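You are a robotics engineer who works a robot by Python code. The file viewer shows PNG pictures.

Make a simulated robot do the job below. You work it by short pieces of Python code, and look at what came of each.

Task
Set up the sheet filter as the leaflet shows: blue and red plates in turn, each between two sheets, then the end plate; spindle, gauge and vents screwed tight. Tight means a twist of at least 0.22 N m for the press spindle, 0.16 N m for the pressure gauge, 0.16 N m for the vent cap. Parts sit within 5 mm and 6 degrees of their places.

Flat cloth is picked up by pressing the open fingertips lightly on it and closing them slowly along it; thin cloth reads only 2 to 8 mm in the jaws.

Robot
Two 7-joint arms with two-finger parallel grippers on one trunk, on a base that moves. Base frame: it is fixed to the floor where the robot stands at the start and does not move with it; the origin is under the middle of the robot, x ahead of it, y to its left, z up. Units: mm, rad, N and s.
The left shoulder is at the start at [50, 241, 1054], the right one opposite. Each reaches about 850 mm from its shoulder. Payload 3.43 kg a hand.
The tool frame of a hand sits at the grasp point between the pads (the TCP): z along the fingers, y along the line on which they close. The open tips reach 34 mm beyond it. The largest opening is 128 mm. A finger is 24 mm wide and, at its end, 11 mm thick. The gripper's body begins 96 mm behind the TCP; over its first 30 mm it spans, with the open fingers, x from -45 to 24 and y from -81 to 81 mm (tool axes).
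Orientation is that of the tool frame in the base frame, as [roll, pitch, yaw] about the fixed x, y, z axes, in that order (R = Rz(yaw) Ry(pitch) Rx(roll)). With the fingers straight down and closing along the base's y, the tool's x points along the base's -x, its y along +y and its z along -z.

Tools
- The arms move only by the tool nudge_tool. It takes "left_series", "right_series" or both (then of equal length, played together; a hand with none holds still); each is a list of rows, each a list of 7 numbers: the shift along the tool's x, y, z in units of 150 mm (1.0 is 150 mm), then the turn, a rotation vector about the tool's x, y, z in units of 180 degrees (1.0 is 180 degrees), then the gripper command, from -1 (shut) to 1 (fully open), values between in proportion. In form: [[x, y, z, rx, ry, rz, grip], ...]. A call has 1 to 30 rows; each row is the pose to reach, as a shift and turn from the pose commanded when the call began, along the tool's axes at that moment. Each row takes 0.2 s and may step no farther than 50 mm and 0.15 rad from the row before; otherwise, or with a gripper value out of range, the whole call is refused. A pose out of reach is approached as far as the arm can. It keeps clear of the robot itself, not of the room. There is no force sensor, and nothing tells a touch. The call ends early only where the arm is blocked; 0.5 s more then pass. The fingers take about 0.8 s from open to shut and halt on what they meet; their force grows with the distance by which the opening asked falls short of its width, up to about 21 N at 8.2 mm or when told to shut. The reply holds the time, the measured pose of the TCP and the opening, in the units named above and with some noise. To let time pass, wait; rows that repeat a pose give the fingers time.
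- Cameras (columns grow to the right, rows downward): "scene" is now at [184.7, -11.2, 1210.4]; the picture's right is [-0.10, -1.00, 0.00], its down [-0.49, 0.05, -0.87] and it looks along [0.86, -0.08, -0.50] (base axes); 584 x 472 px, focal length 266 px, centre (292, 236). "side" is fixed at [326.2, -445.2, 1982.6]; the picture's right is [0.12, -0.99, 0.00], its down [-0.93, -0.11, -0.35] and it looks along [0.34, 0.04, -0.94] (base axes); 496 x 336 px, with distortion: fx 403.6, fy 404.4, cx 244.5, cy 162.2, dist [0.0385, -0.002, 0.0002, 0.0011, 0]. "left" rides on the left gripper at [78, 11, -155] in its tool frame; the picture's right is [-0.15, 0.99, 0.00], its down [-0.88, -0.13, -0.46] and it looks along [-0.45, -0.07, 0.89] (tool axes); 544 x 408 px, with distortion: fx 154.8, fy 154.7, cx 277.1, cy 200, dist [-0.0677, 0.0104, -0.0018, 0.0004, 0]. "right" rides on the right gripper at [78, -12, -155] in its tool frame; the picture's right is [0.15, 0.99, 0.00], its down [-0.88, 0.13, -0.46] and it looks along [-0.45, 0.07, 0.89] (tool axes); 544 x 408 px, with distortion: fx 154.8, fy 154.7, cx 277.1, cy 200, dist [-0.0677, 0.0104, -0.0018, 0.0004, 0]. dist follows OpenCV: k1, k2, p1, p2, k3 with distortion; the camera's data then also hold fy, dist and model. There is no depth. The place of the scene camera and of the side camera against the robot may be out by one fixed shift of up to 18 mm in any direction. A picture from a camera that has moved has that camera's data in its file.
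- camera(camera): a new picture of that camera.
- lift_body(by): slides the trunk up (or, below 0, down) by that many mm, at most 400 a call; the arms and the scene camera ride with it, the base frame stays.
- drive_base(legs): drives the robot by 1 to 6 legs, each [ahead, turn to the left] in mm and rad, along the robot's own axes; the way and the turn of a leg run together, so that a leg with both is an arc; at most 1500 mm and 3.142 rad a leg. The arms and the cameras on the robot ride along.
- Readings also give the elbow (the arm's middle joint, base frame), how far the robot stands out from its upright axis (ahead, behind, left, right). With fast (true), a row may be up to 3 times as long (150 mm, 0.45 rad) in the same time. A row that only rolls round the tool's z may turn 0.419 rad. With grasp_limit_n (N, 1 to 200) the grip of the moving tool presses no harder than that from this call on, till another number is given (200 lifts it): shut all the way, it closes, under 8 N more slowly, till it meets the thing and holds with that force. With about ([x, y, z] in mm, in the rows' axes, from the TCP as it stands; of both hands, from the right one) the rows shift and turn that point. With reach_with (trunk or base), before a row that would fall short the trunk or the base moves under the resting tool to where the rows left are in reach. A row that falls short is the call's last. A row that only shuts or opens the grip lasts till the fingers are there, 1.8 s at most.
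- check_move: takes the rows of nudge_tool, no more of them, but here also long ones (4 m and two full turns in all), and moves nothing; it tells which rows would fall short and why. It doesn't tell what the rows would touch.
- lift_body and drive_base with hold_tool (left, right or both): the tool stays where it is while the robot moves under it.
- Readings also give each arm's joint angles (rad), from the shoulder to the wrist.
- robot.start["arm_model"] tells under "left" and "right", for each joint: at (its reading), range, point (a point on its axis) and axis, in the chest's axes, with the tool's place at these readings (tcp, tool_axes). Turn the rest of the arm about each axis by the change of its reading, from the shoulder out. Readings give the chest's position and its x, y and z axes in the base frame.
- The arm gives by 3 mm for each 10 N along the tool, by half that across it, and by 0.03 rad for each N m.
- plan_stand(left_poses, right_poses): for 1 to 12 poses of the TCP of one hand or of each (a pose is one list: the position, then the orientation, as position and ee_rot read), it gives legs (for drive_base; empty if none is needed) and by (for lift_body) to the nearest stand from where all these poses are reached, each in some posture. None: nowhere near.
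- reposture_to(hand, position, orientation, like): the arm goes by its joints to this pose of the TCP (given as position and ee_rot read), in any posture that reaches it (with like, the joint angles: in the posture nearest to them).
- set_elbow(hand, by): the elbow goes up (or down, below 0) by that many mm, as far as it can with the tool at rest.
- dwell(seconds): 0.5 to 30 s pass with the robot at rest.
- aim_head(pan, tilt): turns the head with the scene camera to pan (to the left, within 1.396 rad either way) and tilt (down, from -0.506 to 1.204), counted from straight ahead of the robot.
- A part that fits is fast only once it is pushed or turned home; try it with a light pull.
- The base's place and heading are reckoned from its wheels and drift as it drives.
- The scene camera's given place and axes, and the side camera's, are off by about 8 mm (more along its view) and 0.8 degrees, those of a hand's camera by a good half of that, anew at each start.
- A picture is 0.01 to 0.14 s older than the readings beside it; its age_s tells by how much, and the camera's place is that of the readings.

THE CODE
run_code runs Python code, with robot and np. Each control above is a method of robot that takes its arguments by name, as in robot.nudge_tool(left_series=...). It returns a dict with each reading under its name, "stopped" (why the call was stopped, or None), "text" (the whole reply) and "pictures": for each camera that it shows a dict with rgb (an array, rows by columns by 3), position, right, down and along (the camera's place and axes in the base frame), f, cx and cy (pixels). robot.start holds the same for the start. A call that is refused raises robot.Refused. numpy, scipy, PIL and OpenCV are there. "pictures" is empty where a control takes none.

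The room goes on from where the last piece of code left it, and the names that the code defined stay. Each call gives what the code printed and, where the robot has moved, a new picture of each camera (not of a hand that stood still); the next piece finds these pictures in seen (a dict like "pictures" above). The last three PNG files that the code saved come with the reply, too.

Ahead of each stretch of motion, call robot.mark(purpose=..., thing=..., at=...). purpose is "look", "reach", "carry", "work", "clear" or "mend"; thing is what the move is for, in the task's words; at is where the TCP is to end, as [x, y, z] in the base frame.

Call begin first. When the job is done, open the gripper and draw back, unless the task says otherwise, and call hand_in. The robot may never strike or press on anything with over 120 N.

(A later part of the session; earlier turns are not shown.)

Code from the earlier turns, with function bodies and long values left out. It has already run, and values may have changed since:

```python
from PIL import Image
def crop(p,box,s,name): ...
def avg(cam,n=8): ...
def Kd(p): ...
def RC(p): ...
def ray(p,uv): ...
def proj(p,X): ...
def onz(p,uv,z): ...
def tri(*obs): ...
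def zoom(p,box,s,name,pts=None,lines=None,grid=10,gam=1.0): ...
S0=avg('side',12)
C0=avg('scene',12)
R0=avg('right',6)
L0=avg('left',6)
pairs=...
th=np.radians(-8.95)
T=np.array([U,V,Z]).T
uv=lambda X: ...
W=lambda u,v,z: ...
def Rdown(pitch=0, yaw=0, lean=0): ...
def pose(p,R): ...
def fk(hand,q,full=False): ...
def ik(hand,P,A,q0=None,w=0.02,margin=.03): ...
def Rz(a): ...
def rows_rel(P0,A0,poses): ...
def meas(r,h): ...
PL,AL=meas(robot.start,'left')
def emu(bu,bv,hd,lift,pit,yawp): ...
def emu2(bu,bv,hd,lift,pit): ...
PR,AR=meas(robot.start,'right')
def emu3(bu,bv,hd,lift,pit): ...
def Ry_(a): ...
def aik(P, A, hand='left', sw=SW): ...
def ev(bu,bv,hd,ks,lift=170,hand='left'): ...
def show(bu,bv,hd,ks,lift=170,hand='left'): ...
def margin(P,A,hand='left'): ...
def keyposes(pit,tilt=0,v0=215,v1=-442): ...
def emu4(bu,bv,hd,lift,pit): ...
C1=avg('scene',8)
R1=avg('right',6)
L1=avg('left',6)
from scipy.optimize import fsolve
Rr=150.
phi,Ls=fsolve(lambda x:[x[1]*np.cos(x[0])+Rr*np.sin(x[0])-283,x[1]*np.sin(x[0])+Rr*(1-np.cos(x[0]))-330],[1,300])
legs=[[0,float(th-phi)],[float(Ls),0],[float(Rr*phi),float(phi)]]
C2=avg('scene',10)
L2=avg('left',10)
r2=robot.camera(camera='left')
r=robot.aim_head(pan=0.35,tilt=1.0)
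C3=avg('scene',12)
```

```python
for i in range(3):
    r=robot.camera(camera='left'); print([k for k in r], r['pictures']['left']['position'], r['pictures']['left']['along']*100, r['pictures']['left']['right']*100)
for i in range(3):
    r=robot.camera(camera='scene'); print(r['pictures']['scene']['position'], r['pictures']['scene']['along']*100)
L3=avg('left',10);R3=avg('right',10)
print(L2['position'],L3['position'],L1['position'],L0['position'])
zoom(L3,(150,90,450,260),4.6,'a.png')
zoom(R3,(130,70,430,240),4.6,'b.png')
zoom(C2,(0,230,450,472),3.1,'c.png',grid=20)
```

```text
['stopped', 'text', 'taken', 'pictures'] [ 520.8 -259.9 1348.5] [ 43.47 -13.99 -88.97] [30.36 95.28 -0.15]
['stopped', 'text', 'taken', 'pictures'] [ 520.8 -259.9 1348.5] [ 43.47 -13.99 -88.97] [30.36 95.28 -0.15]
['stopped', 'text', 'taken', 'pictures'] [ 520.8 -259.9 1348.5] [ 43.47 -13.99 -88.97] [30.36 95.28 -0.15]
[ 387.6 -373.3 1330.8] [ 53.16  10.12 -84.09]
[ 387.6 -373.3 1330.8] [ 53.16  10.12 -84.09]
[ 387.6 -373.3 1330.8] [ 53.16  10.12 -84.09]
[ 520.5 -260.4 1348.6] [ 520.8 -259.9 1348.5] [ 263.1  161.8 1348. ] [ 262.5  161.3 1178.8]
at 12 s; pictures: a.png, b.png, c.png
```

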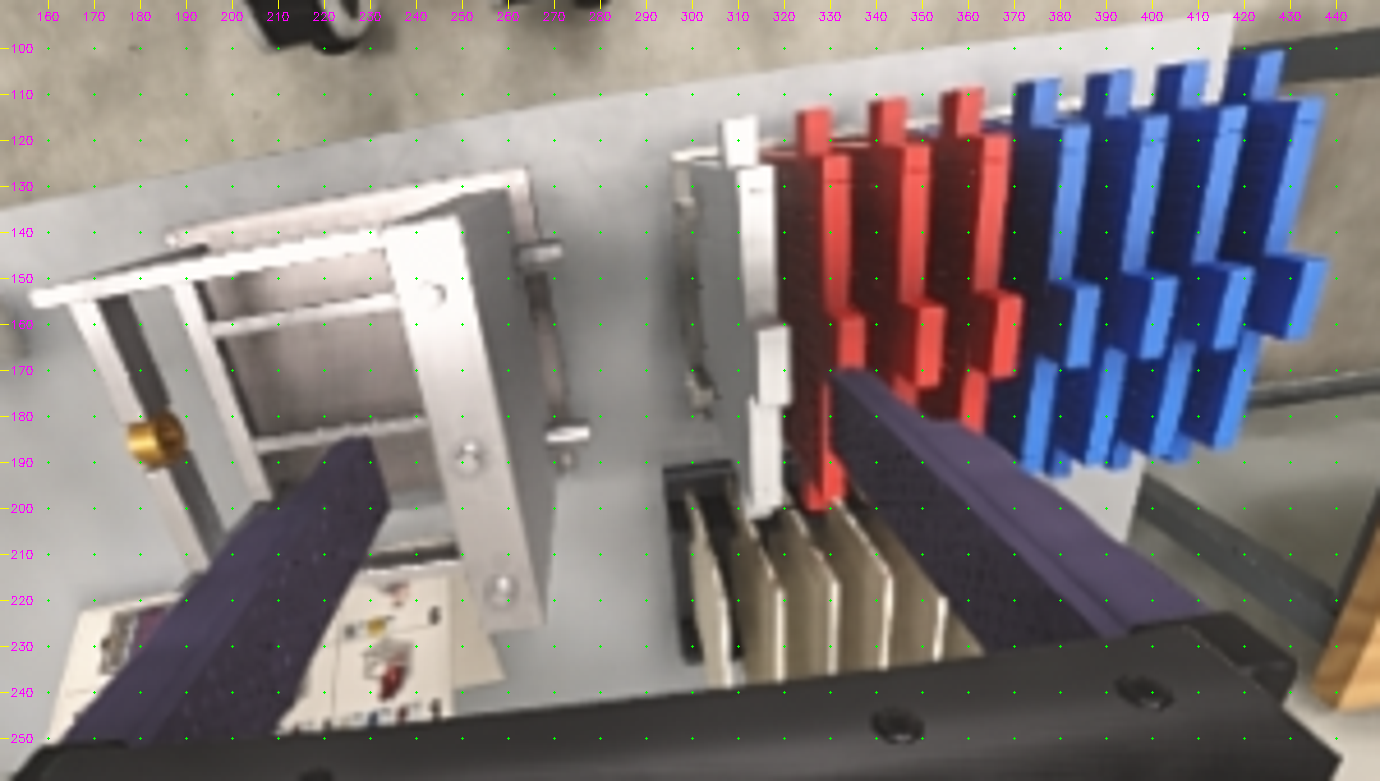

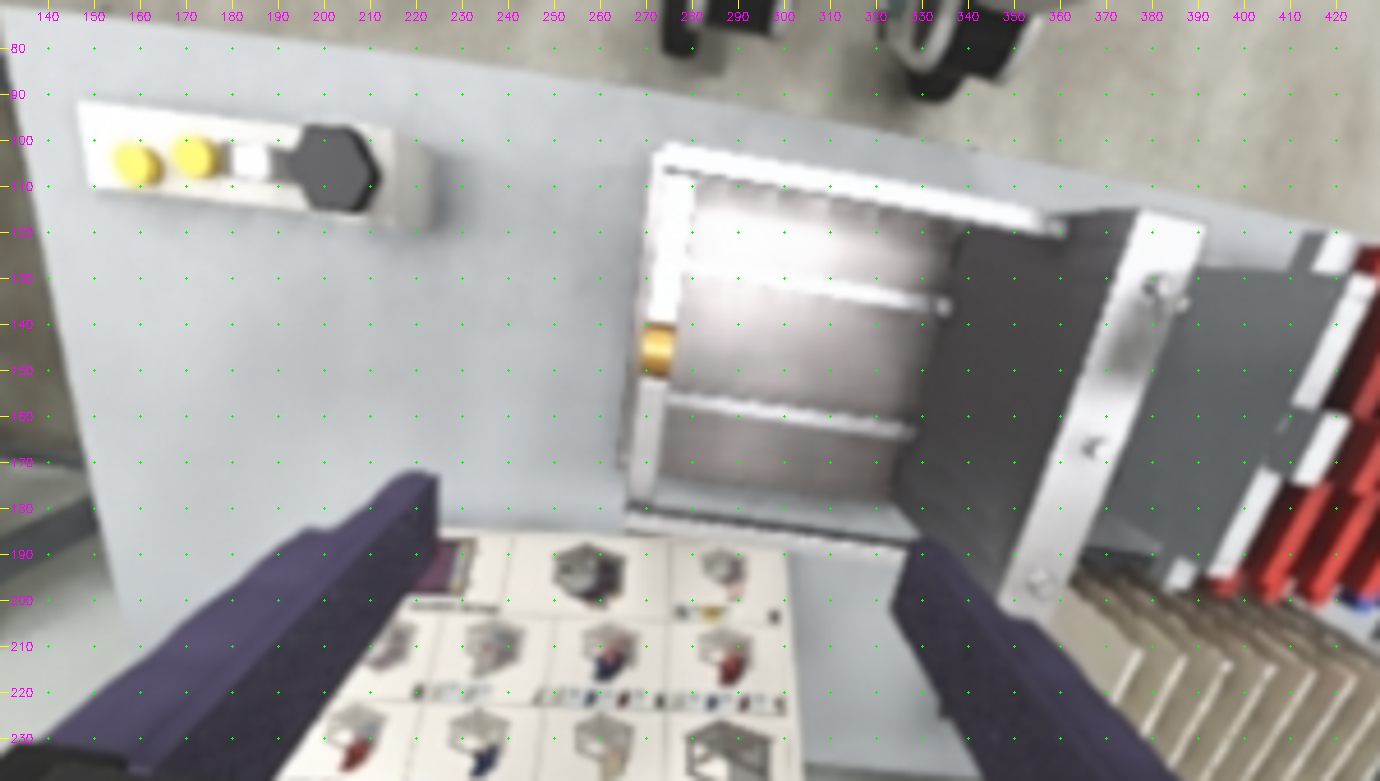

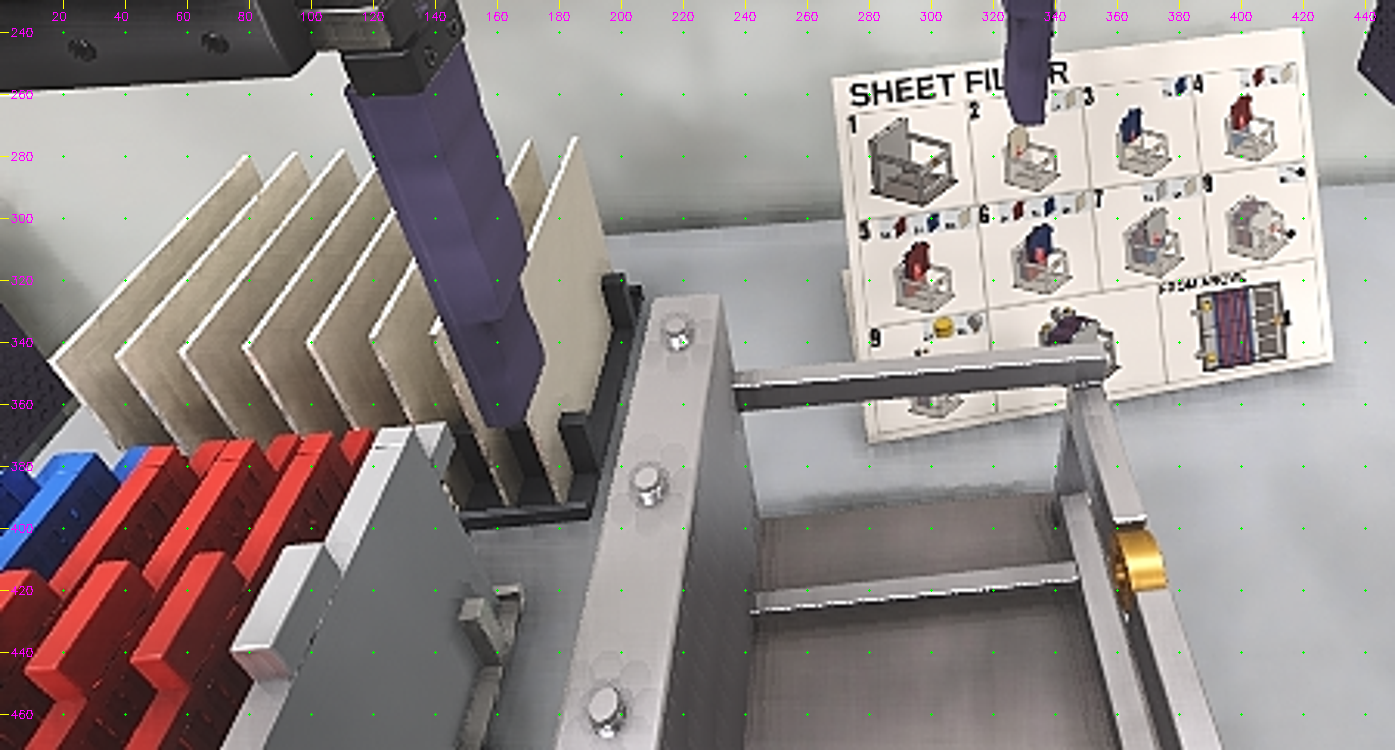

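```python
src=r'''
import numpy as np, cv2
from scipy.spatial.transform import Rotation as Rot
from scipy.ndimage import map_coordinates, gaussian_filter
def rv(v): return cv2.Rodrigues(np.array(v,float))[0]
PAR={};SIG={};PRI={}
def addp(n,v,s):
    PAR[n]=float(v);PRI[n]=float(v);SIG[n]=float(s)
def vec(p,n,k=3): return np.array([p[n+str(i)] for i in range(k)])
def campose(im,p):
    c=im['cam'];R=im['R0'];o=im['o0']
    o=o+R.T@vec(p,c+'_t');R=rv(vec(p,c+'_r'))@R
    if c=='scene': o=o+vec(p,'shift')
    n=im['name']
    if n+'_t0' in p: o=o+vec(p,n+'_t');R=rv(vec(p,n+'_r'))@R
    if im['ep']==0 and c!='side':
        D=rv([0,0,p['od2']]);o=D@o+np.array([p['od0'],p['od1'],0]);R=R@D.T
    return R,o
def pj(im,R,o,X):
    c=(X-o)@R.T;z=np.maximum(c[:,2],1e-3);x=c[:,0]/z;y=c[:,1]/z;K=im['K'];d=im['d'];r2=x*x+y*y
    f=1+d[0]*r2+d[1]*r2*r2
    xd=x*f+2*d[2]*x*y+d[3]*(r2+2*x*x);yd=y*f+d[2]*(r2+2*y*y)+2*d[3]*x*y
    return np.c_[K[0,0]*xd+K[0,2]+PAR.get('pp',0),K[1,1]*yd+K[1,2]+PAR.get('pp',0)]
def box(name,O,A,a,b,c,kind='e'):
    lo=np.array([min(a),min(b),min(c)]);hi=np.array([max(a),max(b),max(c)])
    return dict(name=name,c=O+A@((lo+hi)/2),A=A,h=(hi-lo)/2,kind=kind)
def hidden(o,X,boxes,eps=.4):
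    hid=np.zeros(len(X),bool)
    for b in boxes:
        oo=(o-b['c'])@b['A'];d=(X-o)@b['A'];d=np.where(np.abs(d)<1e-9,1e-9,d);h=np.maximum(b['h']-eps,.05) if b['kind']!='o' else b['h']
        t1=(-h-oo)/d;t2=(h-oo)/d;tn=np.minimum(t1,t2).max(1);tf=np.maximum(t1,t2).min(1)
        hid|=(tn<tf)&(tn<1)&(tf>0)
    return hid
def samples(im,p,boxes,step=2.5):
    R,o=campose(im,p);out=[]
    for bi,b in enumerate(boxes):
        if b['kind']=='o': continue
        ol=(o-b['c'])@b['A']
        for ax in range(3):
            i,j=[k for k in range(3) if k!=ax]
            combos=[(s,t) for s in(-1,1) for t in(-1,1)]
            if b['kind']=='r':
                if ax==1: continue
                combos=[(0,s) if i==1 else (s,0) for s in(-1,1)]
            for s,t in combos:
                if not((s!=0 and s*ol[i]>b['h'][i]) or (t!=0 and t*ol[j]>b['h'][j])): continue
                l=np.zeros((2,3));l[:,i]=s;l[:,j]=t;l[:,ax]=[-1,1]
                E=b['c']+(l*b['h'])@b['A'].T
                if (((E-o)@R.T)[:,2]<20).any(): continue
                q=pj(im,R,o,E);L=np.linalg.norm(q[1]-q[0])
                if L<3 or L>3000: continue
                n=max(1,int((L-3)/step)+1);m=min(1,3.2/L)
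                for tt in (np.linspace(-1+m,1-m,n) if n>1 else [0]):
                    ll=l[0].copy();ll[ax]=tt;out.append((bi,ax,*ll,bi*100+ax*10+(s+1)*3+t+1))
    if not out: return None
    out=np.array(out);bi=out[:,0].astype(int);ax=out[:,1].astype(int);loc=out[:,2:5];eid=out[:,5]
    X=pts3(boxes,bi,loc);D=np.array([boxes[b]['A'][:,a] for b,a in zip(bi,ax)])
    q=pj(im,R,o,X);t=pj(im,R,o,X+D*.5)-q;t/=np.linalg.norm(t,axis=1)[:,None];n=np.c_[-t[:,1],t[:,0]]
    H,Wd=im['rgb'].shape[:2];ok=(q[:,0]>4)&(q[:,0]<Wd-5)&(q[:,1]>4)&(q[:,1]<H-5)
    c=(X-o)@R.T;ok&=np.hypot(c[:,0],c[:,1])<2.2*c[:,2]
    ok&=~hidden(o,X,boxes)
    if im.get('mask') is not None:
        qi=np.clip(q.round().astype(int),0,[Wd-1,H-1]);ok&=im['mask'][qi[:,1],qi[:,0]]==0
    for k,b in enumerate(boxes):
        if b['kind']=='o': continue
        ok&=~((np.abs((X-b['c'])@b['A'])<b['h']+.3).all(1)&(bi!=k))
    return dict(bi=bi[ok],loc=loc[ok],q=q[ok],n=n[ok],eid=eid[ok],ridge=np.array([boxes[b]['kind']=='r' for b in bi[ok]],bool))
def pts3(boxes,bi,loc):
    C=np.array([b['c'] for b in boxes]);A=np.array([b['A']*b['h'] for b in boxes])
    return C[bi]+np.einsum('nij,nj->ni',A[bi],loc)
def measure(im,s,rad=2.0,sep=2.2,gmin=7):
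    if 'f' not in im: im['f']=[gaussian_filter(im['rgb'][:,:,k].astype(float),.45) for k in range(3)]
    q=s['q'];n=s['n'];t=np.c_[n[:,1],-n[:,0]];ds=np.arange(-rad-1,rad+1.01,.1)
    pr=0
    for k in(-1,0,1):
        xy=q[:,None,:]+n[:,None,:]*ds[None,:,None]+t[:,None,:]*k*.8
        pr=pr+np.stack([map_coordinates(f,[xy[...,1],xy[...,0]],order=3,mode='nearest') for f in im['f']],2)/3
    g=np.linalg.norm(pr[:,10:]-pr[:,:-10],axis=2)/1.73;dg=ds[5:-5]
    l=pr.mean(2);rg=np.zeros_like(g);rg[:,5:-5]=l[:,10:-10]-(l[:,20:]+l[:,:-20])/2
    g=np.where(s['ridge'][:,None],rg*1.5,g)
    pk=np.zeros_like(g,bool);pk[:,1:-1]=(g[:,1:-1]>g[:,:-2])&(g[:,1:-1]>=g[:,2:]);pk&=(np.abs(dg)<=rad)[None]
    sc=np.where(pk,g*np.exp(-.5*(dg/(rad*.8))**2)[None],0);i=sc.argmax(1);G=g[np.arange(len(g)),i];ok=(sc.max(1)>0)&(G>gmin)
    from scipy.spatial import cKDTree
    tr=cKDTree(q)
    for a,b in tr.query_pairs(sep+1.2):
        if s['eid'][a]!=s['eid'][b] and abs(n[a]@n[b])>.7 and abs((q[a]-q[b])@n[a])<sep: ok[a]=ok[b]=False
    m={k:v[ok] for k,v in s.items()};m['m']=(q+n*dg[i][:,None])[ok];m['w']=np.minimum(1,G[ok]/25)**.7
    return m
def solve(ims,ms,model,free,extra=None,it=3,sig=.35,verbose=True):
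    def res(p):
        r=[];cache={}
        for im,m in zip(ims,ms):
            if m is None or len(m['bi'])==0: continue
            key=im.get('state',0)
            if key not in cache: cache[key]=model(p,im)
            R,o=campose(im,p);q=pj(im,R,o,pts3(cache[key],m['bi'],m['loc']))
            r.append(((q-m['m'])*m['n']).sum(1)*m['w']/sig*im.get('wt',1))
        if extra is not None: r.append(extra(p))
        return np.concatenate(r)
    for _ in range(it):
        r0=res(PAR);J=np.zeros((len(r0),len(free)))
        for k,n in enumerate(free):
            p=dict(PAR);h=SIG[n]*1e-3;p[n]+=h;J[:,k]=(res(p)-r0)/h*SIG[n]
        x0=np.array([(PAR[n]-PRI[n])/SIG[n] for n in free]);dx=np.zeros(len(free))
        for _2 in range(6):
            r=r0+J@dx;w=1/(1+(r/1.2)**2)/4
            Hh=J.T@(J*w[:,None])+np.eye(len(free));dx=-np.linalg.solve(Hh,J.T@(w*r0)+x0)
        for k,n in enumerate(free): PAR[n]+=dx[k]*SIG[n]
    sd=dict(zip(free,np.sqrt(np.diag(np.linalg.inv(Hh)))*[SIG[n] for n in free]))
    if verbose: print('n',len(r),'med px',round(float(np.median(np.abs(r))*sig),3))
    return sd
'''
open('ba.py','w').write(src); exec(src)
def mkim(name,pic,cam,ep=1,mask=None,jit=True,state=0):
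    K,d=Kd(pic); im=dict(name=name,cam=cam,ep=ep,rgb=pic['rgb'],K=K,d=d,R0=RC(pic),o0=np.array(pic['position'],float),mask=mask,pic=pic,state=state)
    if jit and cam!='side':
        for i in range(3): addp(f'{name}_t{i}',0,.3); addp(f'{name}_r{i}',0,.0008)
    return im
def cal(im):
    R,o=campose(im,PAR); p=dict(im['pic']); p['position']=o;p['right'],p['down'],p['along']=R; p['cx']=p['cx']+PAR.get('pp',0);p['cy']=p['cy']+PAR.get('pp',0); return p
for c,(st,sr) in dict(scene=(5,.009),side=(12,.012),left=(3,.005),right=(3,.005)).items():
    for i in range(3): addp(f'{c}_t{i}',0,st); addp(f'{c}_r{i}',0,sr)
for i in range(3): addp(f'shift{i}',0,7)
addp('od0',0,10);addp('od1',0,10);addp('od2',0,.015)
IM={n:mkim(n,p,c,e) for n,p,c,e in [('S0',S0,'side',0),('C0',C0,'scene',0),('C1',C1,'scene',0),('C2',C2,'scene',1),('C3',C3,'scene',1),('L3',L3,'left',1),('R3',R3,'right',1),('R0',R0,'right',0),('L0',L0,'left',0),('R1',R1,'right',0),('L1',L1,'left',0)]}
# hand-picked points to start from
obs={k:{'C0':a,'S0':b} for k,(a,b) in pairs.items() if k not in('table_nl',)}
def ao(k,**kw): obs.setdefault(k,{}).update(kw)
ao('base_nl',C3=(275.3,320.3),L3=(264,126.3),L0=(160.3,222))
ao('base_nr',C3=(418.7,374),L3=(185.5,140.5),R0=(131.5,152),L0=(86.3,219.5))
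ao('head_far_l',C3=(323.7,157.5),C2=(211,325.3),L3=(268.3,225.3))
ao('head_near_r',C3=(302.7,273.7),L3=(233.3,138.3),R3=(377.7,115))
ao('head_near_l',C3=(277.5,265.3),L3=(249.5,136.3),R3=(391.5,118.5),S0=(201.7,211.3))
ao('stud_far',C3=(330.7,166.3),C2=(217.7,335),L3=(258.7,217.7),R3=(356.5,196))
ao('stud_mid',C3=(315.7,202.7),C2=(208.3,384),L3=(251.3,188.3),R3=(368.5,166.5))
ao('stud_near',C3=(297.5,246.3),C2=(194.7,457),L3=(243,153),S0=(212,199.5))
ao('rail_far_end',C3=(465,224.7),C2=(357.5,345))
ao('sheet1_near',C3=(170,127.3),C2=(16.5,346))
ao('sheet1_far',C3=(212.7,85.3),C2=(78.5,279.3))
ao('sheet8_near',C3=(275.7,154),C2=(138.7,337.5),L3=(306,220.5))
ao('blue1_tab_nl',C3=(81.3,165.3),L3=(438,145.3))
ao('blue1_top_nl',C3=(59.5,203.7),L3=(437.3,110.7))
ao('end_tab_nl',C3=(212.5,205.3),L3=(320.5,160),C2=(74.3,438.5))
ao('end_tab_nr',C3=(220,208.3),L3=(314,160.7),C2=(87.5,438.5))
ao('end_top_nl',C3=(193.3,249.7),L3=(317.7,125.3))
ao('rack_nr',C3=(231.5,297.5),L3=(295.3,122.7),R0=(258.5,191.5))
for k,o in obs.items():
    X=tri(*[(IM[n]['pic'],q) for n,q in o.items()])[0]
    for i in range(3): addp(f'X{k}{i}',X[i],100)
def ptres(p):
    r=[]
    cp={n:campose(IM[n],p) for n in IM}
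    for k,o in obs.items():
        X=vec(p,'X'+k)[None]
        for n,q in o.items(): r.append((pj(IM[n],*cp[n],X)[0]-q)/.35*2)
    return np.concatenate(r)
sd=solve([],[],None,list(PAR),extra=ptres,it=4)
for k in obs: print(k,uv(vec(PAR,'X'+k)),vec(sd,'X'+k))
for c in('scene','side','left','right'): print(c,vec(PAR,c+'_t'),vec(PAR,c+'_r')*1000)
print(vec(PAR,'shift'),vec(PAR,'od')*[1,1,1000])
```

```text
n 178 med px 0.171
base_nl [ 560.77 -226.63  746.44] [2.83 2.68 4.1 ]
base_nr [ 560.14 -530.67  746.05] [2.65 2.82 4.17]
head_far_l [ 810.03 -241.42  999.33] [2.95 2.49 3.27]
head_near_r [ 574.83 -277.7  1001.18] [2.38 2.37 2.87]
stud_far [ 776.6  -259.75 1011.62] [2.76 2.41 3.11]
stud_mid [ 691.48 -258.96 1011.08] [2.51 2.39 2.99]
rail_far_end [ 791.67 -516.36  935.7 ] [3.07 2.71 3.64]
nut_in [ 690.55 -496.24  893.57] [2.73 2.79 3.63]
sheet1_near [848.11 140.58 945.52] [3.53 4.05 3.9 ]
sheet1_far [1047.37  139.77  944.39] [4.62 4.23 4.49]
sheet8_near [ 842.23 -127.79  948.56] [3.22 2.81 3.67]
sheet8_far [1042.86 -128.53  947.19] [4.43 3.16 4.28]
blue1_tab_nl [658.17 205.91 973.53] [2.96 4.32 3.42]
blue1_top_nl [580.14 207.22 945.93] [2.98 4.34 3.44]
end_tab_nl [655.26 -86.48 975.47] [2.58 2.82 3.15]
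end_tab_nr [ 655.35 -101.4   975.96] [2.56 2.8  3.16]
end_top_nl [578.32 -84.03 946.38] [2.56 2.85 3.18]
rack_nr [ 572.11 -117.63  759.69] [2.92 2.96 4.48]
head_near_l [ 575.88 -240.21  999.06] [2.39 2.4  3.1 ]
stud_near [ 605.79 -258.74 1014.05] [2.44 2.36 3.2 ]
scene [ 3.55  0.88 -4.19] [ 6.45  7.26 -0.55]
side [ 1.94 11.62 -7.43] [  4.12 -12.92  -8.94]
left [-0.17  2.4  -0.42] [1.61 1.79 3.34]
right [1.66 0.9  2.45] [ 1.36 -4.03 -2.94]
[-11.13  -2.85   0.92] [  4.48 -10.51  -0.84]
at 12 s; pictures: none, as the robot has not moved
```

```python
MOUNT={}
for h,pic,sg in (('left',L0,1),('right',R0,-1)):
    P,A=meas(robot.start,h); print(h,A.T@(pic['position']-P),RC(pic)@A)
def frame_of(p,n):
    a=th+p[n+'_yaw']; return W(p[n+'_u'],p[n+'_v'],0),rv([0,0,a])
for n,v,s in [('F_u',692,8),('F_v',-278.5,8),('F_yaw',0,.02),('tz',743,6),('hw',116,4),('hT',38,3),('hz',1000,6),('ri',102,4),('rw',12,3),('rt',936,6),('rh',22,4),('rl',238,5),('li',48,6),('lw',12,3),('lt',785,10),('bw',132,5),('b0',52,4),('b1',252,5),('bt',746,5),('cb0',218,5),('cbw',20,4),('ct',906,6),('lct',787,8),
  ('P_u',679,8),('P_v',200,8),('P_yaw',0,.02),('pw',100,3),('pt',946,6),('pth',14,2),('eth',16,2),('tw',22,3),('tt',975,6),('ew',120,4),('et',918,6),('eb',902,6),
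  ('S_u',945,8),('S_v',140,8),('S_yaw',0,.02),('sw',100,3),('st',947,6)]: addp(n,v,s)
for i in range(8):
    addp(f'pv{i}',-41.9*i,2);addp(f'pu{i}',0,1);addp(f'pl{i}',0,.006);addp(f'py{i}',0,.004)
    addp(f'sv{i}',-38.3*i,2);addp(f'su{i}',0,1.5);addp(f'sl{i}',0,.008);addp(f'sy{i}',0,.004)
def frame_boxes(p):
    O,A=frame_of(p,'F');B=[];g=lambda *a,**k:B.append(box(a[0],O,A,*a[1:],**k))
    g('head',(-p['hw'],p['hw']),(0,p['hT']),(p['tz']+20,p['hz']))
    for s in(-1,1):
        g('rail',(s*p['ri'],s*(p['ri']+p['rw'])),(-p['rl'],0),(p['rt']-p['rh'],p['rt']))
        g('low',(s*p['li'],s*(p['li']+p['lw'])),(-p['cb0'],0),(p['lt']-10,p['lt']))
        g('post',(s*100,s*116),(-238,-218),(p['tz'],p['rt']-p['rh']),kind='o')
        g('cross',(s*18,s*102),(-p['cb0']-p['cbw'],-p['cb0']),(p['ct']-30,p['ct']))
    g('lcross',(-102,102),(-238,-218),(p['lt']-20,p['lt']+3),kind='o')
    g('base',(-p['bw'],p['bw']),(-p['b1'],p['b0']),(p['bt']-.6,p['bt']))
    return B
def plate_boxes(p,O,A,t):
    # O on the plate's top edge, middle
    return [box('pl',O,A,(-p['pw'],p['pw']),(-t/2,t/2),(-2*p['pw'],0)),box('tab',O,A,(-p['tw'],p['tw']),(-t/2,t/2),(0,p['tt']-p['pt']))]+[box('ear',O,A,(s*p['pw'],s*p['ew']),(-t/2,t/2),(p['eb']-p['pt'],p['et']-p['pt'])) for s in(-1,1)]
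def sheet_box(p,O,A): return [box('sh',O,A,(-p['sw'],p['sw']),(-2,2),(-2*p['sw'],0),kind='r')]
def rack_plate(p,i):
    O,A=frame_of(p,'P');return O+A@np.array([p[f'pu{i}'],p[f'pv{i}'],p['pt']]),A@rv([p[f'pl{i}'],0,p[f'py{i}']])
def rack_sheet(p,i):
    O,A=frame_of(p,'S');return O+A@np.array([p[f'su{i}'],p[f'sv{i}'],p['st']]),A@rv([p[f'sl{i}'],0,p[f'sy{i}']])
def model0(p,im=None):
    B=frame_boxes(p)
    for i in range(8):
        B+=plate_boxes(p,*rack_plate(p,i),p['eth'] if i==7 else p['pth']);B+=sheet_box(p,*rack_sheet(p,i))
    O,A=frame_of(p,'P');B.append(box('prack',O,A,(-108,108),(-320,20),(p['tz'],p['tz']+70),kind='o'))
    O,A=frame_of(p,'S');B.append(box('srack',O,A,(-108,108),(-290,20),(p['tz'],p['tz']+70),kind='o'))
    return B
def showfit(im,box_,s,name,S=None,M=None,extra=None,gam=1):
    zoom(im['pic'],box_,s,name,grid=0,gam=gam); a=np.array(Image.open(name))
    f=lambda q:(int(round((q[0]-box_[0]+.5)*s-.5)),int(round((q[1]-box_[1]+.5)*s-.5)))
    if S is not None:
        for q in S['q']: cv2.circle(a,f(q),1,(0,255,0),-1)
    if M is not None:
        for q in M['m']: cv2.circle(a,f(q),1,(255,0,255),-1)
    if extra is not None:
        for q in pj(im,*campose(im,PAR),np.array(extra)): cv2.circle(a,f(q),3,(255,255,0),1)
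    Image.fromarray(a).save(name)
B=model0(PAR)
showfit(IM['C3'],(265,150,475,385),5.5,'a.png',samples(IM['C3'],PAR,B))
showfit(IM['C3'],(50,75,320,310),5,'b.png',samples(IM['C3'],PAR,B))
showfit(IM['S0'],(25,25,335,270),4.4,'c.png',samples(IM['S0'],PAR,B))
```

```text
left [  78.7     9.92 -155.72] [[-0.15  0.99  0.  ]
 [-0.88 -0.13 -0.45]
 [-0.45 -0.07  0.89]]
right [  77.8   -12.85 -154.85] [[ 0.15  0.99  0.  ]
 [-0.88  0.13 -0.46]
 [-0.45  0.07  0.89]]
at 12 s; pictures: a.png, b.png, c.png
```

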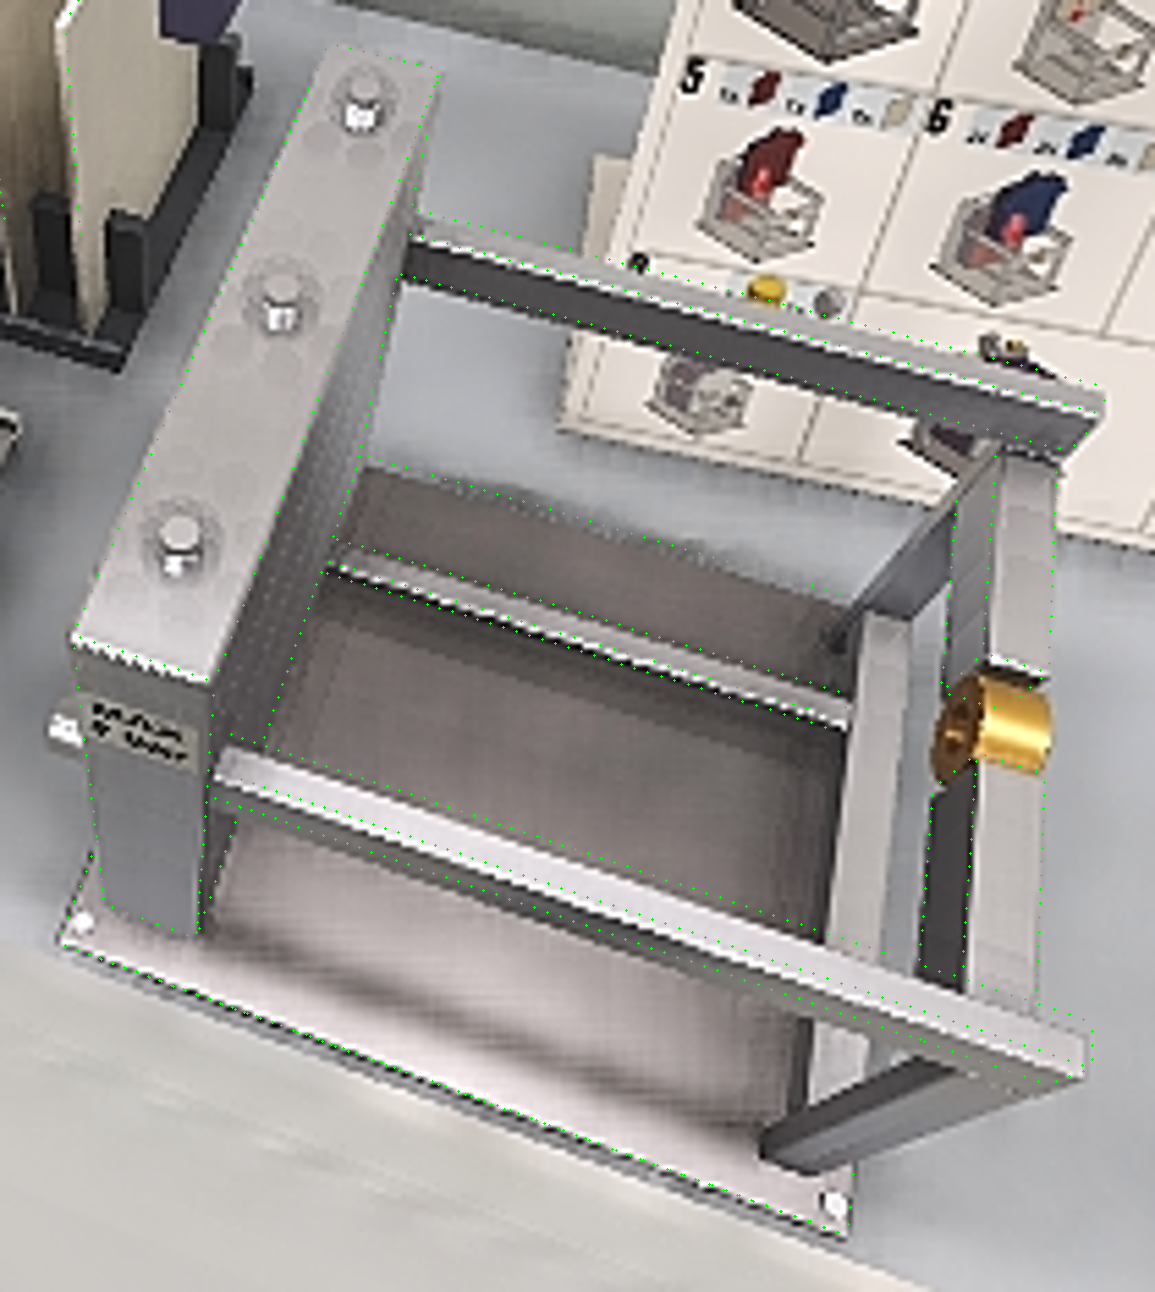

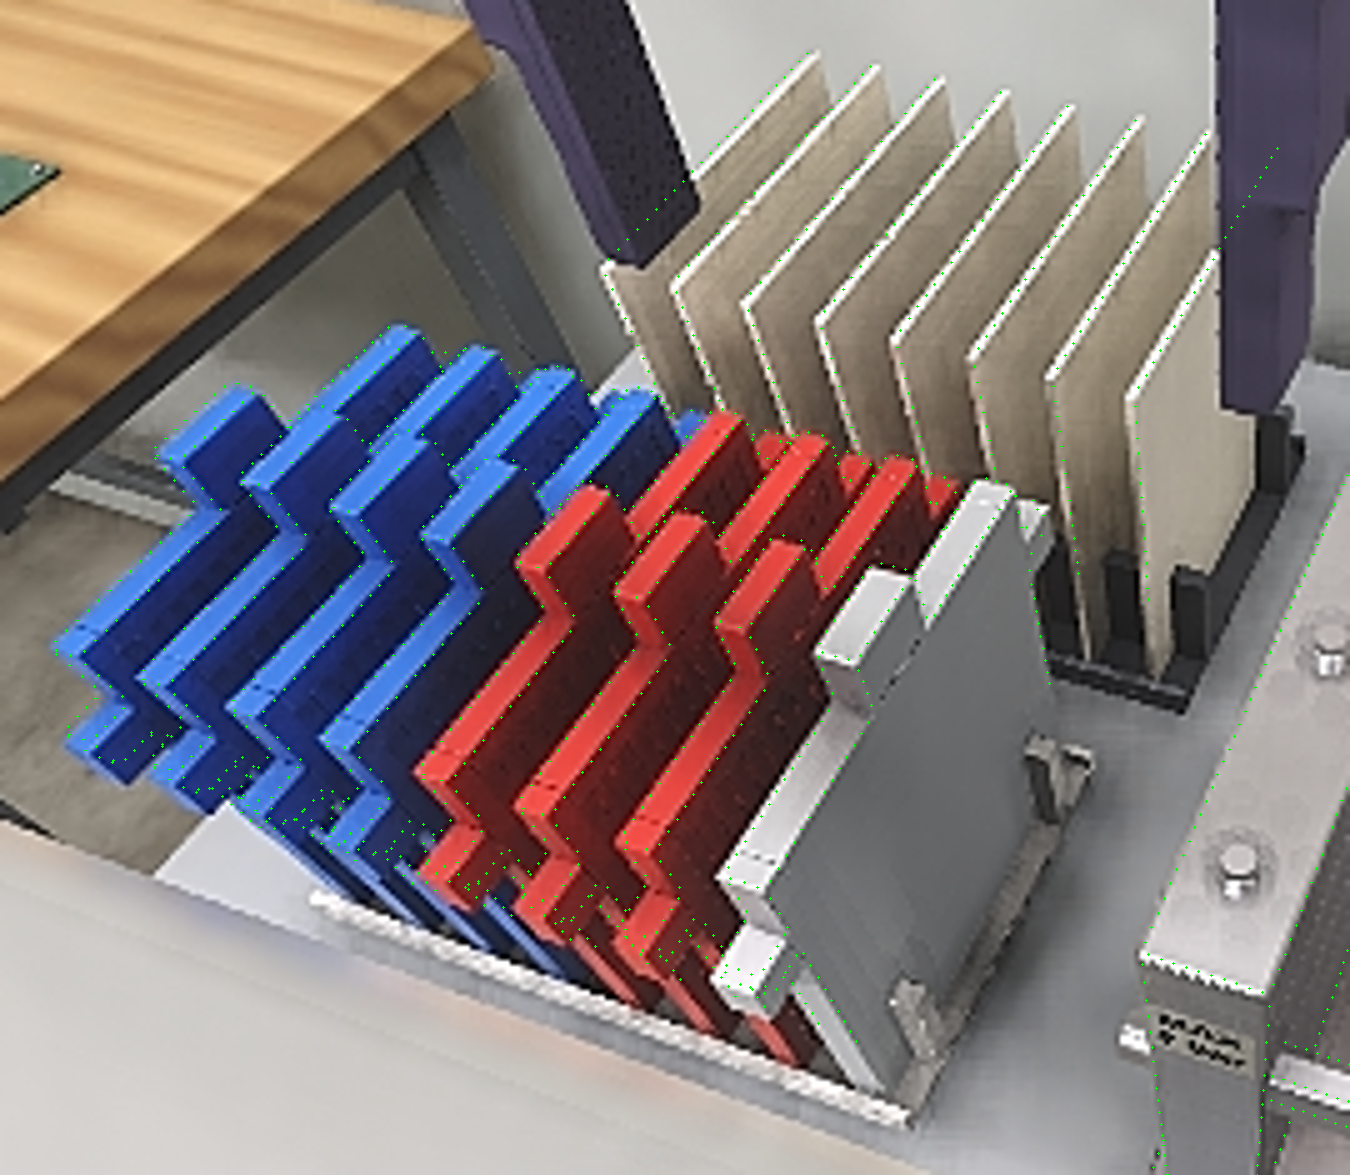

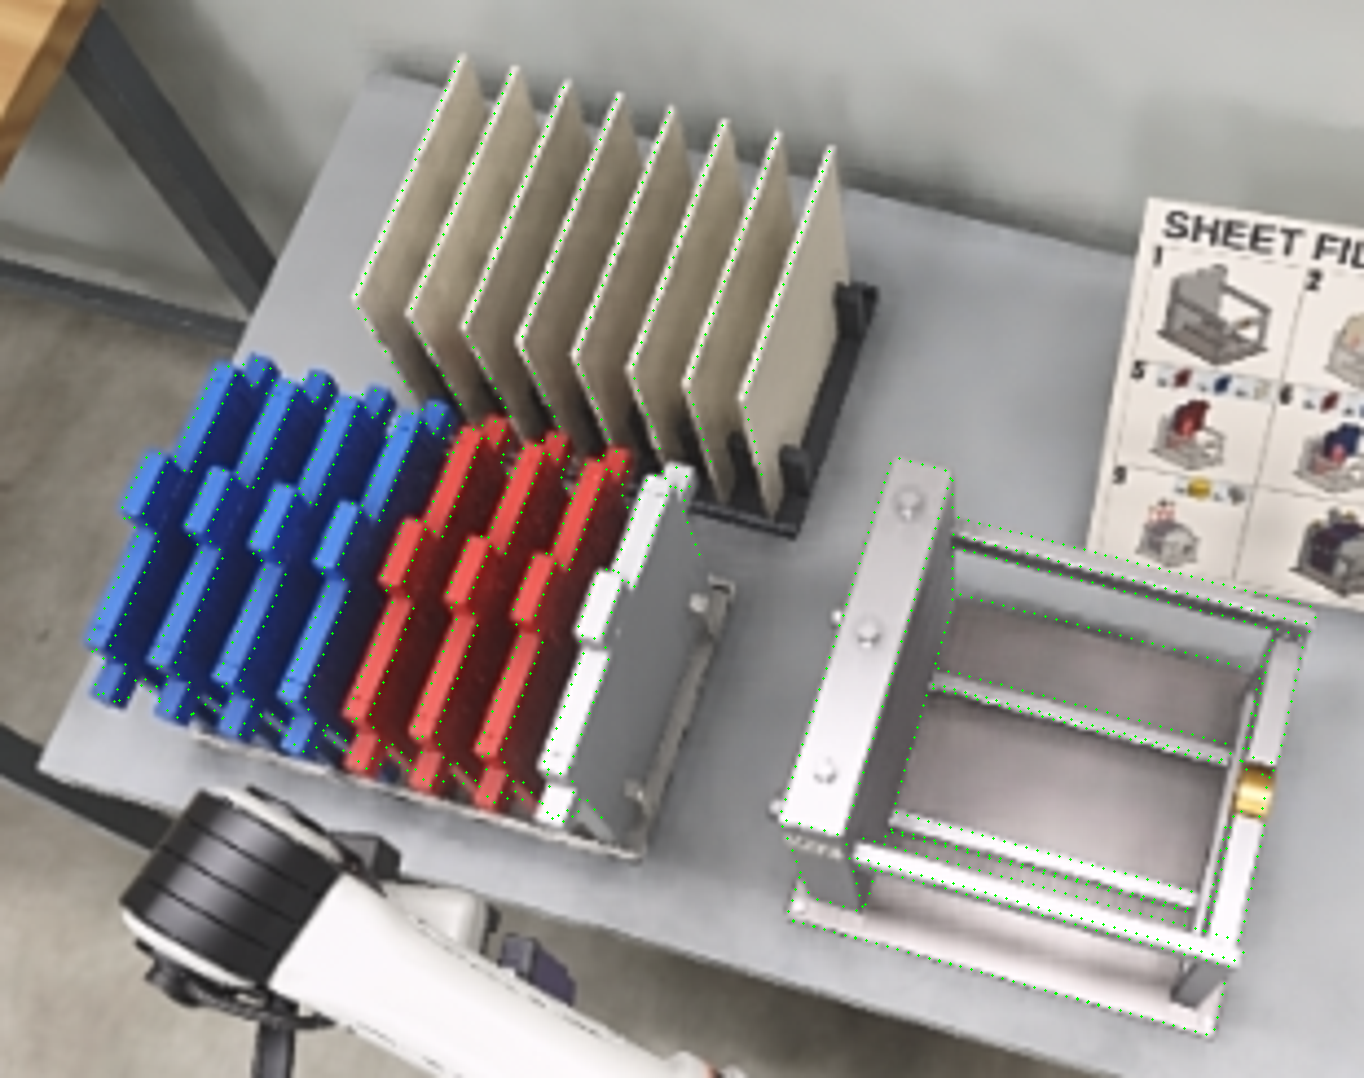

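```python
MOUNT={'left':[np.array([78.2,10.7,-155.2]),RC(L0)@PL_A] if False else [np.array([78.2,10.7,-155.2]),RC(L0)@AL],'right':[np.array([77.9,-12.3,-155.]),RC(R0)@AR]}
def tcp_of(pic,h):
    A=RC(pic).T@MOUNT[h][1]; return np.array(pic['position'])-A@MOUNT[h][0],A
def hand_boxes(P,A,g):
    return [box('fing',P,A,(-16,16),(s*(g/2-2),s*(g/2+27)),(-96,37),kind='o') for s in(-1,1)]+[box('body',P,A,(-47,30),(-100,100),(-140,-84),kind='o'),box('wrist',P,A,(-50,50),(-50,50),(-290,-140),kind='o')]
def setmask(im,hands,poly=None):
    H,Wd=im['rgb'].shape[:2];p=im['pic'];K,d=Kd(p)
    g=np.mgrid[0:H,0:Wd][::-1].reshape(2,-1).T.astype(np.float64)
    x=cv2.undistortPoints(g[:,None,:],K,d)[:,0];D=np.c_[x,np.ones(len(x))]@im['R0']
    bs=[b for P,A,gg in hands for b in hand_boxes(P,A,gg)]
    m=hidden(im['o0'],im['o0']+D*3000,bs).reshape(H,Wd).astype(np.uint8)
    if poly is not None:
        for q in poly: cv2.fillPoly(m,[np.array(q,np.int32)],1)
    im['mask']=cv2.dilate(m,np.ones((5,5),np.uint8))
H0=[(*tcp_of(L0,'left'),128),(*tcp_of(R0,'right'),128)];H1=[(*tcp_of(L1,'left'),128),(*tcp_of(R1,'right'),128)];H3=[(*tcp_of(L3,'left'),128),(*tcp_of(R3,'right'),128)]
CHEST=[(0,215),(80,245),(230,303),(420,378),(584,436),(584,472),(0,472)]
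for n,Hs in dict(S0=H0,C0=H0,R0=H0,L0=H0,C1=H1,R1=H1,L1=H1,C2=H3,C3=H3,L3=H3,R3=H3).items(): setmask(IM[n],Hs,[CHEST] if n=='C3' else None)
PAR['rw']=10;PAR['rh']=20;PAR['lw']=10;PAR['eb']=900;PAR['ew']=118
addp('pp',0,.4)
free0=[n for n in PAR if not n.startswith('X') and n not in('tz',)]
ims=list(IM.values())
for rad in (2.2,1.6,1.2):
    B=model0(PAR); SS=[samples(im,PAR,B) for im in ims]; MS=[measure(im,s,rad) for im,s in zip(ims,SS)]
    def res_pp(p): return np.zeros(1)
    sd=solve(ims,MS,model0,[n for n in free0 if n!='pp'],it=2)
def rep(names): print(' '.join(f'{n}={PAR[n]*(1000 if SIG[n]<.1 else 1):.1f}({sd.get(n,0)*(1000 if SIG[n]<.1 else 1):.1f})' for n in names))
rep([n for n in free0 if not n[:2] in IM and not n[-1].isdigit()])
for k in('pv','pu','pl','py','sv','su','sl','sy'): rep([k+str(i) for i in range(8)])
for c in('scene','side','left','right'): rep([c+k+str(i) for k in('_t','_r') for i in range(3)])
rep(['shift0','shift1','shift2','od0','od1','od2'])
def fing_pts(P,A,g=128):
    return [P+A@np.array([x,s*y,z]) for s in(-1,1) for x in(-12,12) for y in(g/2,g/2+11) for z in(34,0,-40,-80)]
showfit(IM['C2'],(310,120,520,280),6.5,'a.png',extra=fing_pts(*H3[1]))
showfit(IM['L3'],(150,140,440,270),4.8,'b.png',extra=fing_pts(*H3[0]))
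showfit(IM['C3'],(100,0,340,170),5.5,'c.png',extra=fing_pts(*H3[0]))
```

```text
n 7777 med px 0.139
n 8145 med px 0.118
n 8013 med px 0.106
F_u=692.9(1.8) F_v=-279.4(1.8) F_yaw=-6.2(1.8) hw=117.5(0.3) hT=38.9(0.1) hz=995.6(0.6) ri=103.1(0.2) rw=12.1(0.2) rt=928.8(0.6) rh=23.6(0.2) rl=236.6(0.5) li=45.4(0.2) lw=11.7(0.2) lt=782.8(0.5) bw=134.2(0.7) bt=740.3(1.0) cbw=18.4(0.2) ct=901.3(0.6) lct=787.0(8.0) P_u=681.0(2.1) P_v=201.9(2.1) P_yaw=-6.4(2.2) pw=100.3(0.2) pt=942.3(0.6) pth=13.8(0.1) eth=17.8(0.2) tw=21.5(0.1) tt=970.1(0.7) ew=124.5(0.3) et=910.0(0.6) eb=888.1(0.7) S_u=946.8(3.4) S_v=141.4(2.1) S_yaw=-6.8(2.6) sw=99.8(2.8) st=942.1(0.7) pp=0.0(0.0)
pv0=1.3(0.8) pv1=-41.0(0.7) pv2=-83.2(0.7) pv3=-125.5(0.7) pv4=-167.7(0.7) pv5=-210.0(0.7) pv6=-252.3(0.7) pv7=-294.6(0.8)
pu0=-0.0(0.5) pu1=-0.0(0.4) pu2=0.0(0.4) pu3=0.0(0.4) pu4=-0.0(0.4) pu5=0.1(0.4) pu6=0.0(0.4) pu7=-0.0(0.4)
pl0=-0.1(3.1) pl1=1.0(3.1) pl2=-0.0(3.1) pl3=-3.4(3.1) pl4=0.6(2.6) pl5=0.2(2.7) pl6=0.4(2.6) pl7=0.9(2.2)
py0=-0.0(2.0) py1=-0.1(2.0) py2=-0.2(2.1) py3=-0.3(1.8) py4=0.5(1.8) py5=-0.1(1.8) py6=-0.1(1.8) py7=0.1(1.7)
sv0=-0.2(0.8) sv1=-38.4(0.8) sv2=-76.7(0.7) sv3=-115.0(0.7) sv4=-153.2(0.7) sv5=-191.4(0.8) sv6=-229.6(0.8) sv7=-267.8(0.8)
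su0=-0.2(0.8) su1=-0.1(0.7) su2=-0.0(0.7) su3=-0.0(0.7) su4=-0.2(0.8) su5=0.1(0.8) su6=0.4(1.0) su7=0.1(1.1)
sl0=-0.2(7.2) sl1=-0.4(6.9) sl2=1.6(5.2) sl3=-0.4(6.8) sl4=-0.1(6.8) sl5=-0.8(6.6) sl6=0.3(6.5) sl7=-1.9(6.3)
sy0=-0.3(3.0) sy1=-0.2(3.0) sy2=0.1(2.9) sy3=0.1(2.9) sy4=-0.3(3.0) sy5=-0.4(3.1) sy6=-0.1(3.2) sy7=0.3(3.2)
scene_t0=6.5(2.8) scene_t1=-0.1(1.9) scene_t2=-2.8(1.8) scene_r0=4.2(0.8) scene_r1=13.8(1.5) scene_r2=-2.6(1.2)
side_t0=8.7(2.4) side_t1=14.6(2.5) side_t2=-2.1(2.2) side_r0=1.7(1.7) side_r1=-7.2(1.5) side_r2=-7.7(1.7)
left_t0=-0.4(1.9) left_t1=0.6(1.7) left_t2=3.0(1.3) left_r0=1.5(1.9) left_r1=-2.0(1.2) left_r2=2.6(1.7)
right_t0=2.4(1.8) right_t1=-1.0(1.7) right_t2=8.9(1.2) right_r0=-2.8(1.5) right_r1=-1.8(1.2) right_r2=-6.7(1.7)
shift0=-12.4(1.9) shift1=-3.9(3.1) shift2=-3.1(2.7) od0=3.2(1.0) od1=-4.6(0.9) od2=-6.4(0.9)
at 12 s; pictures: a.png, b.png, c.png
```

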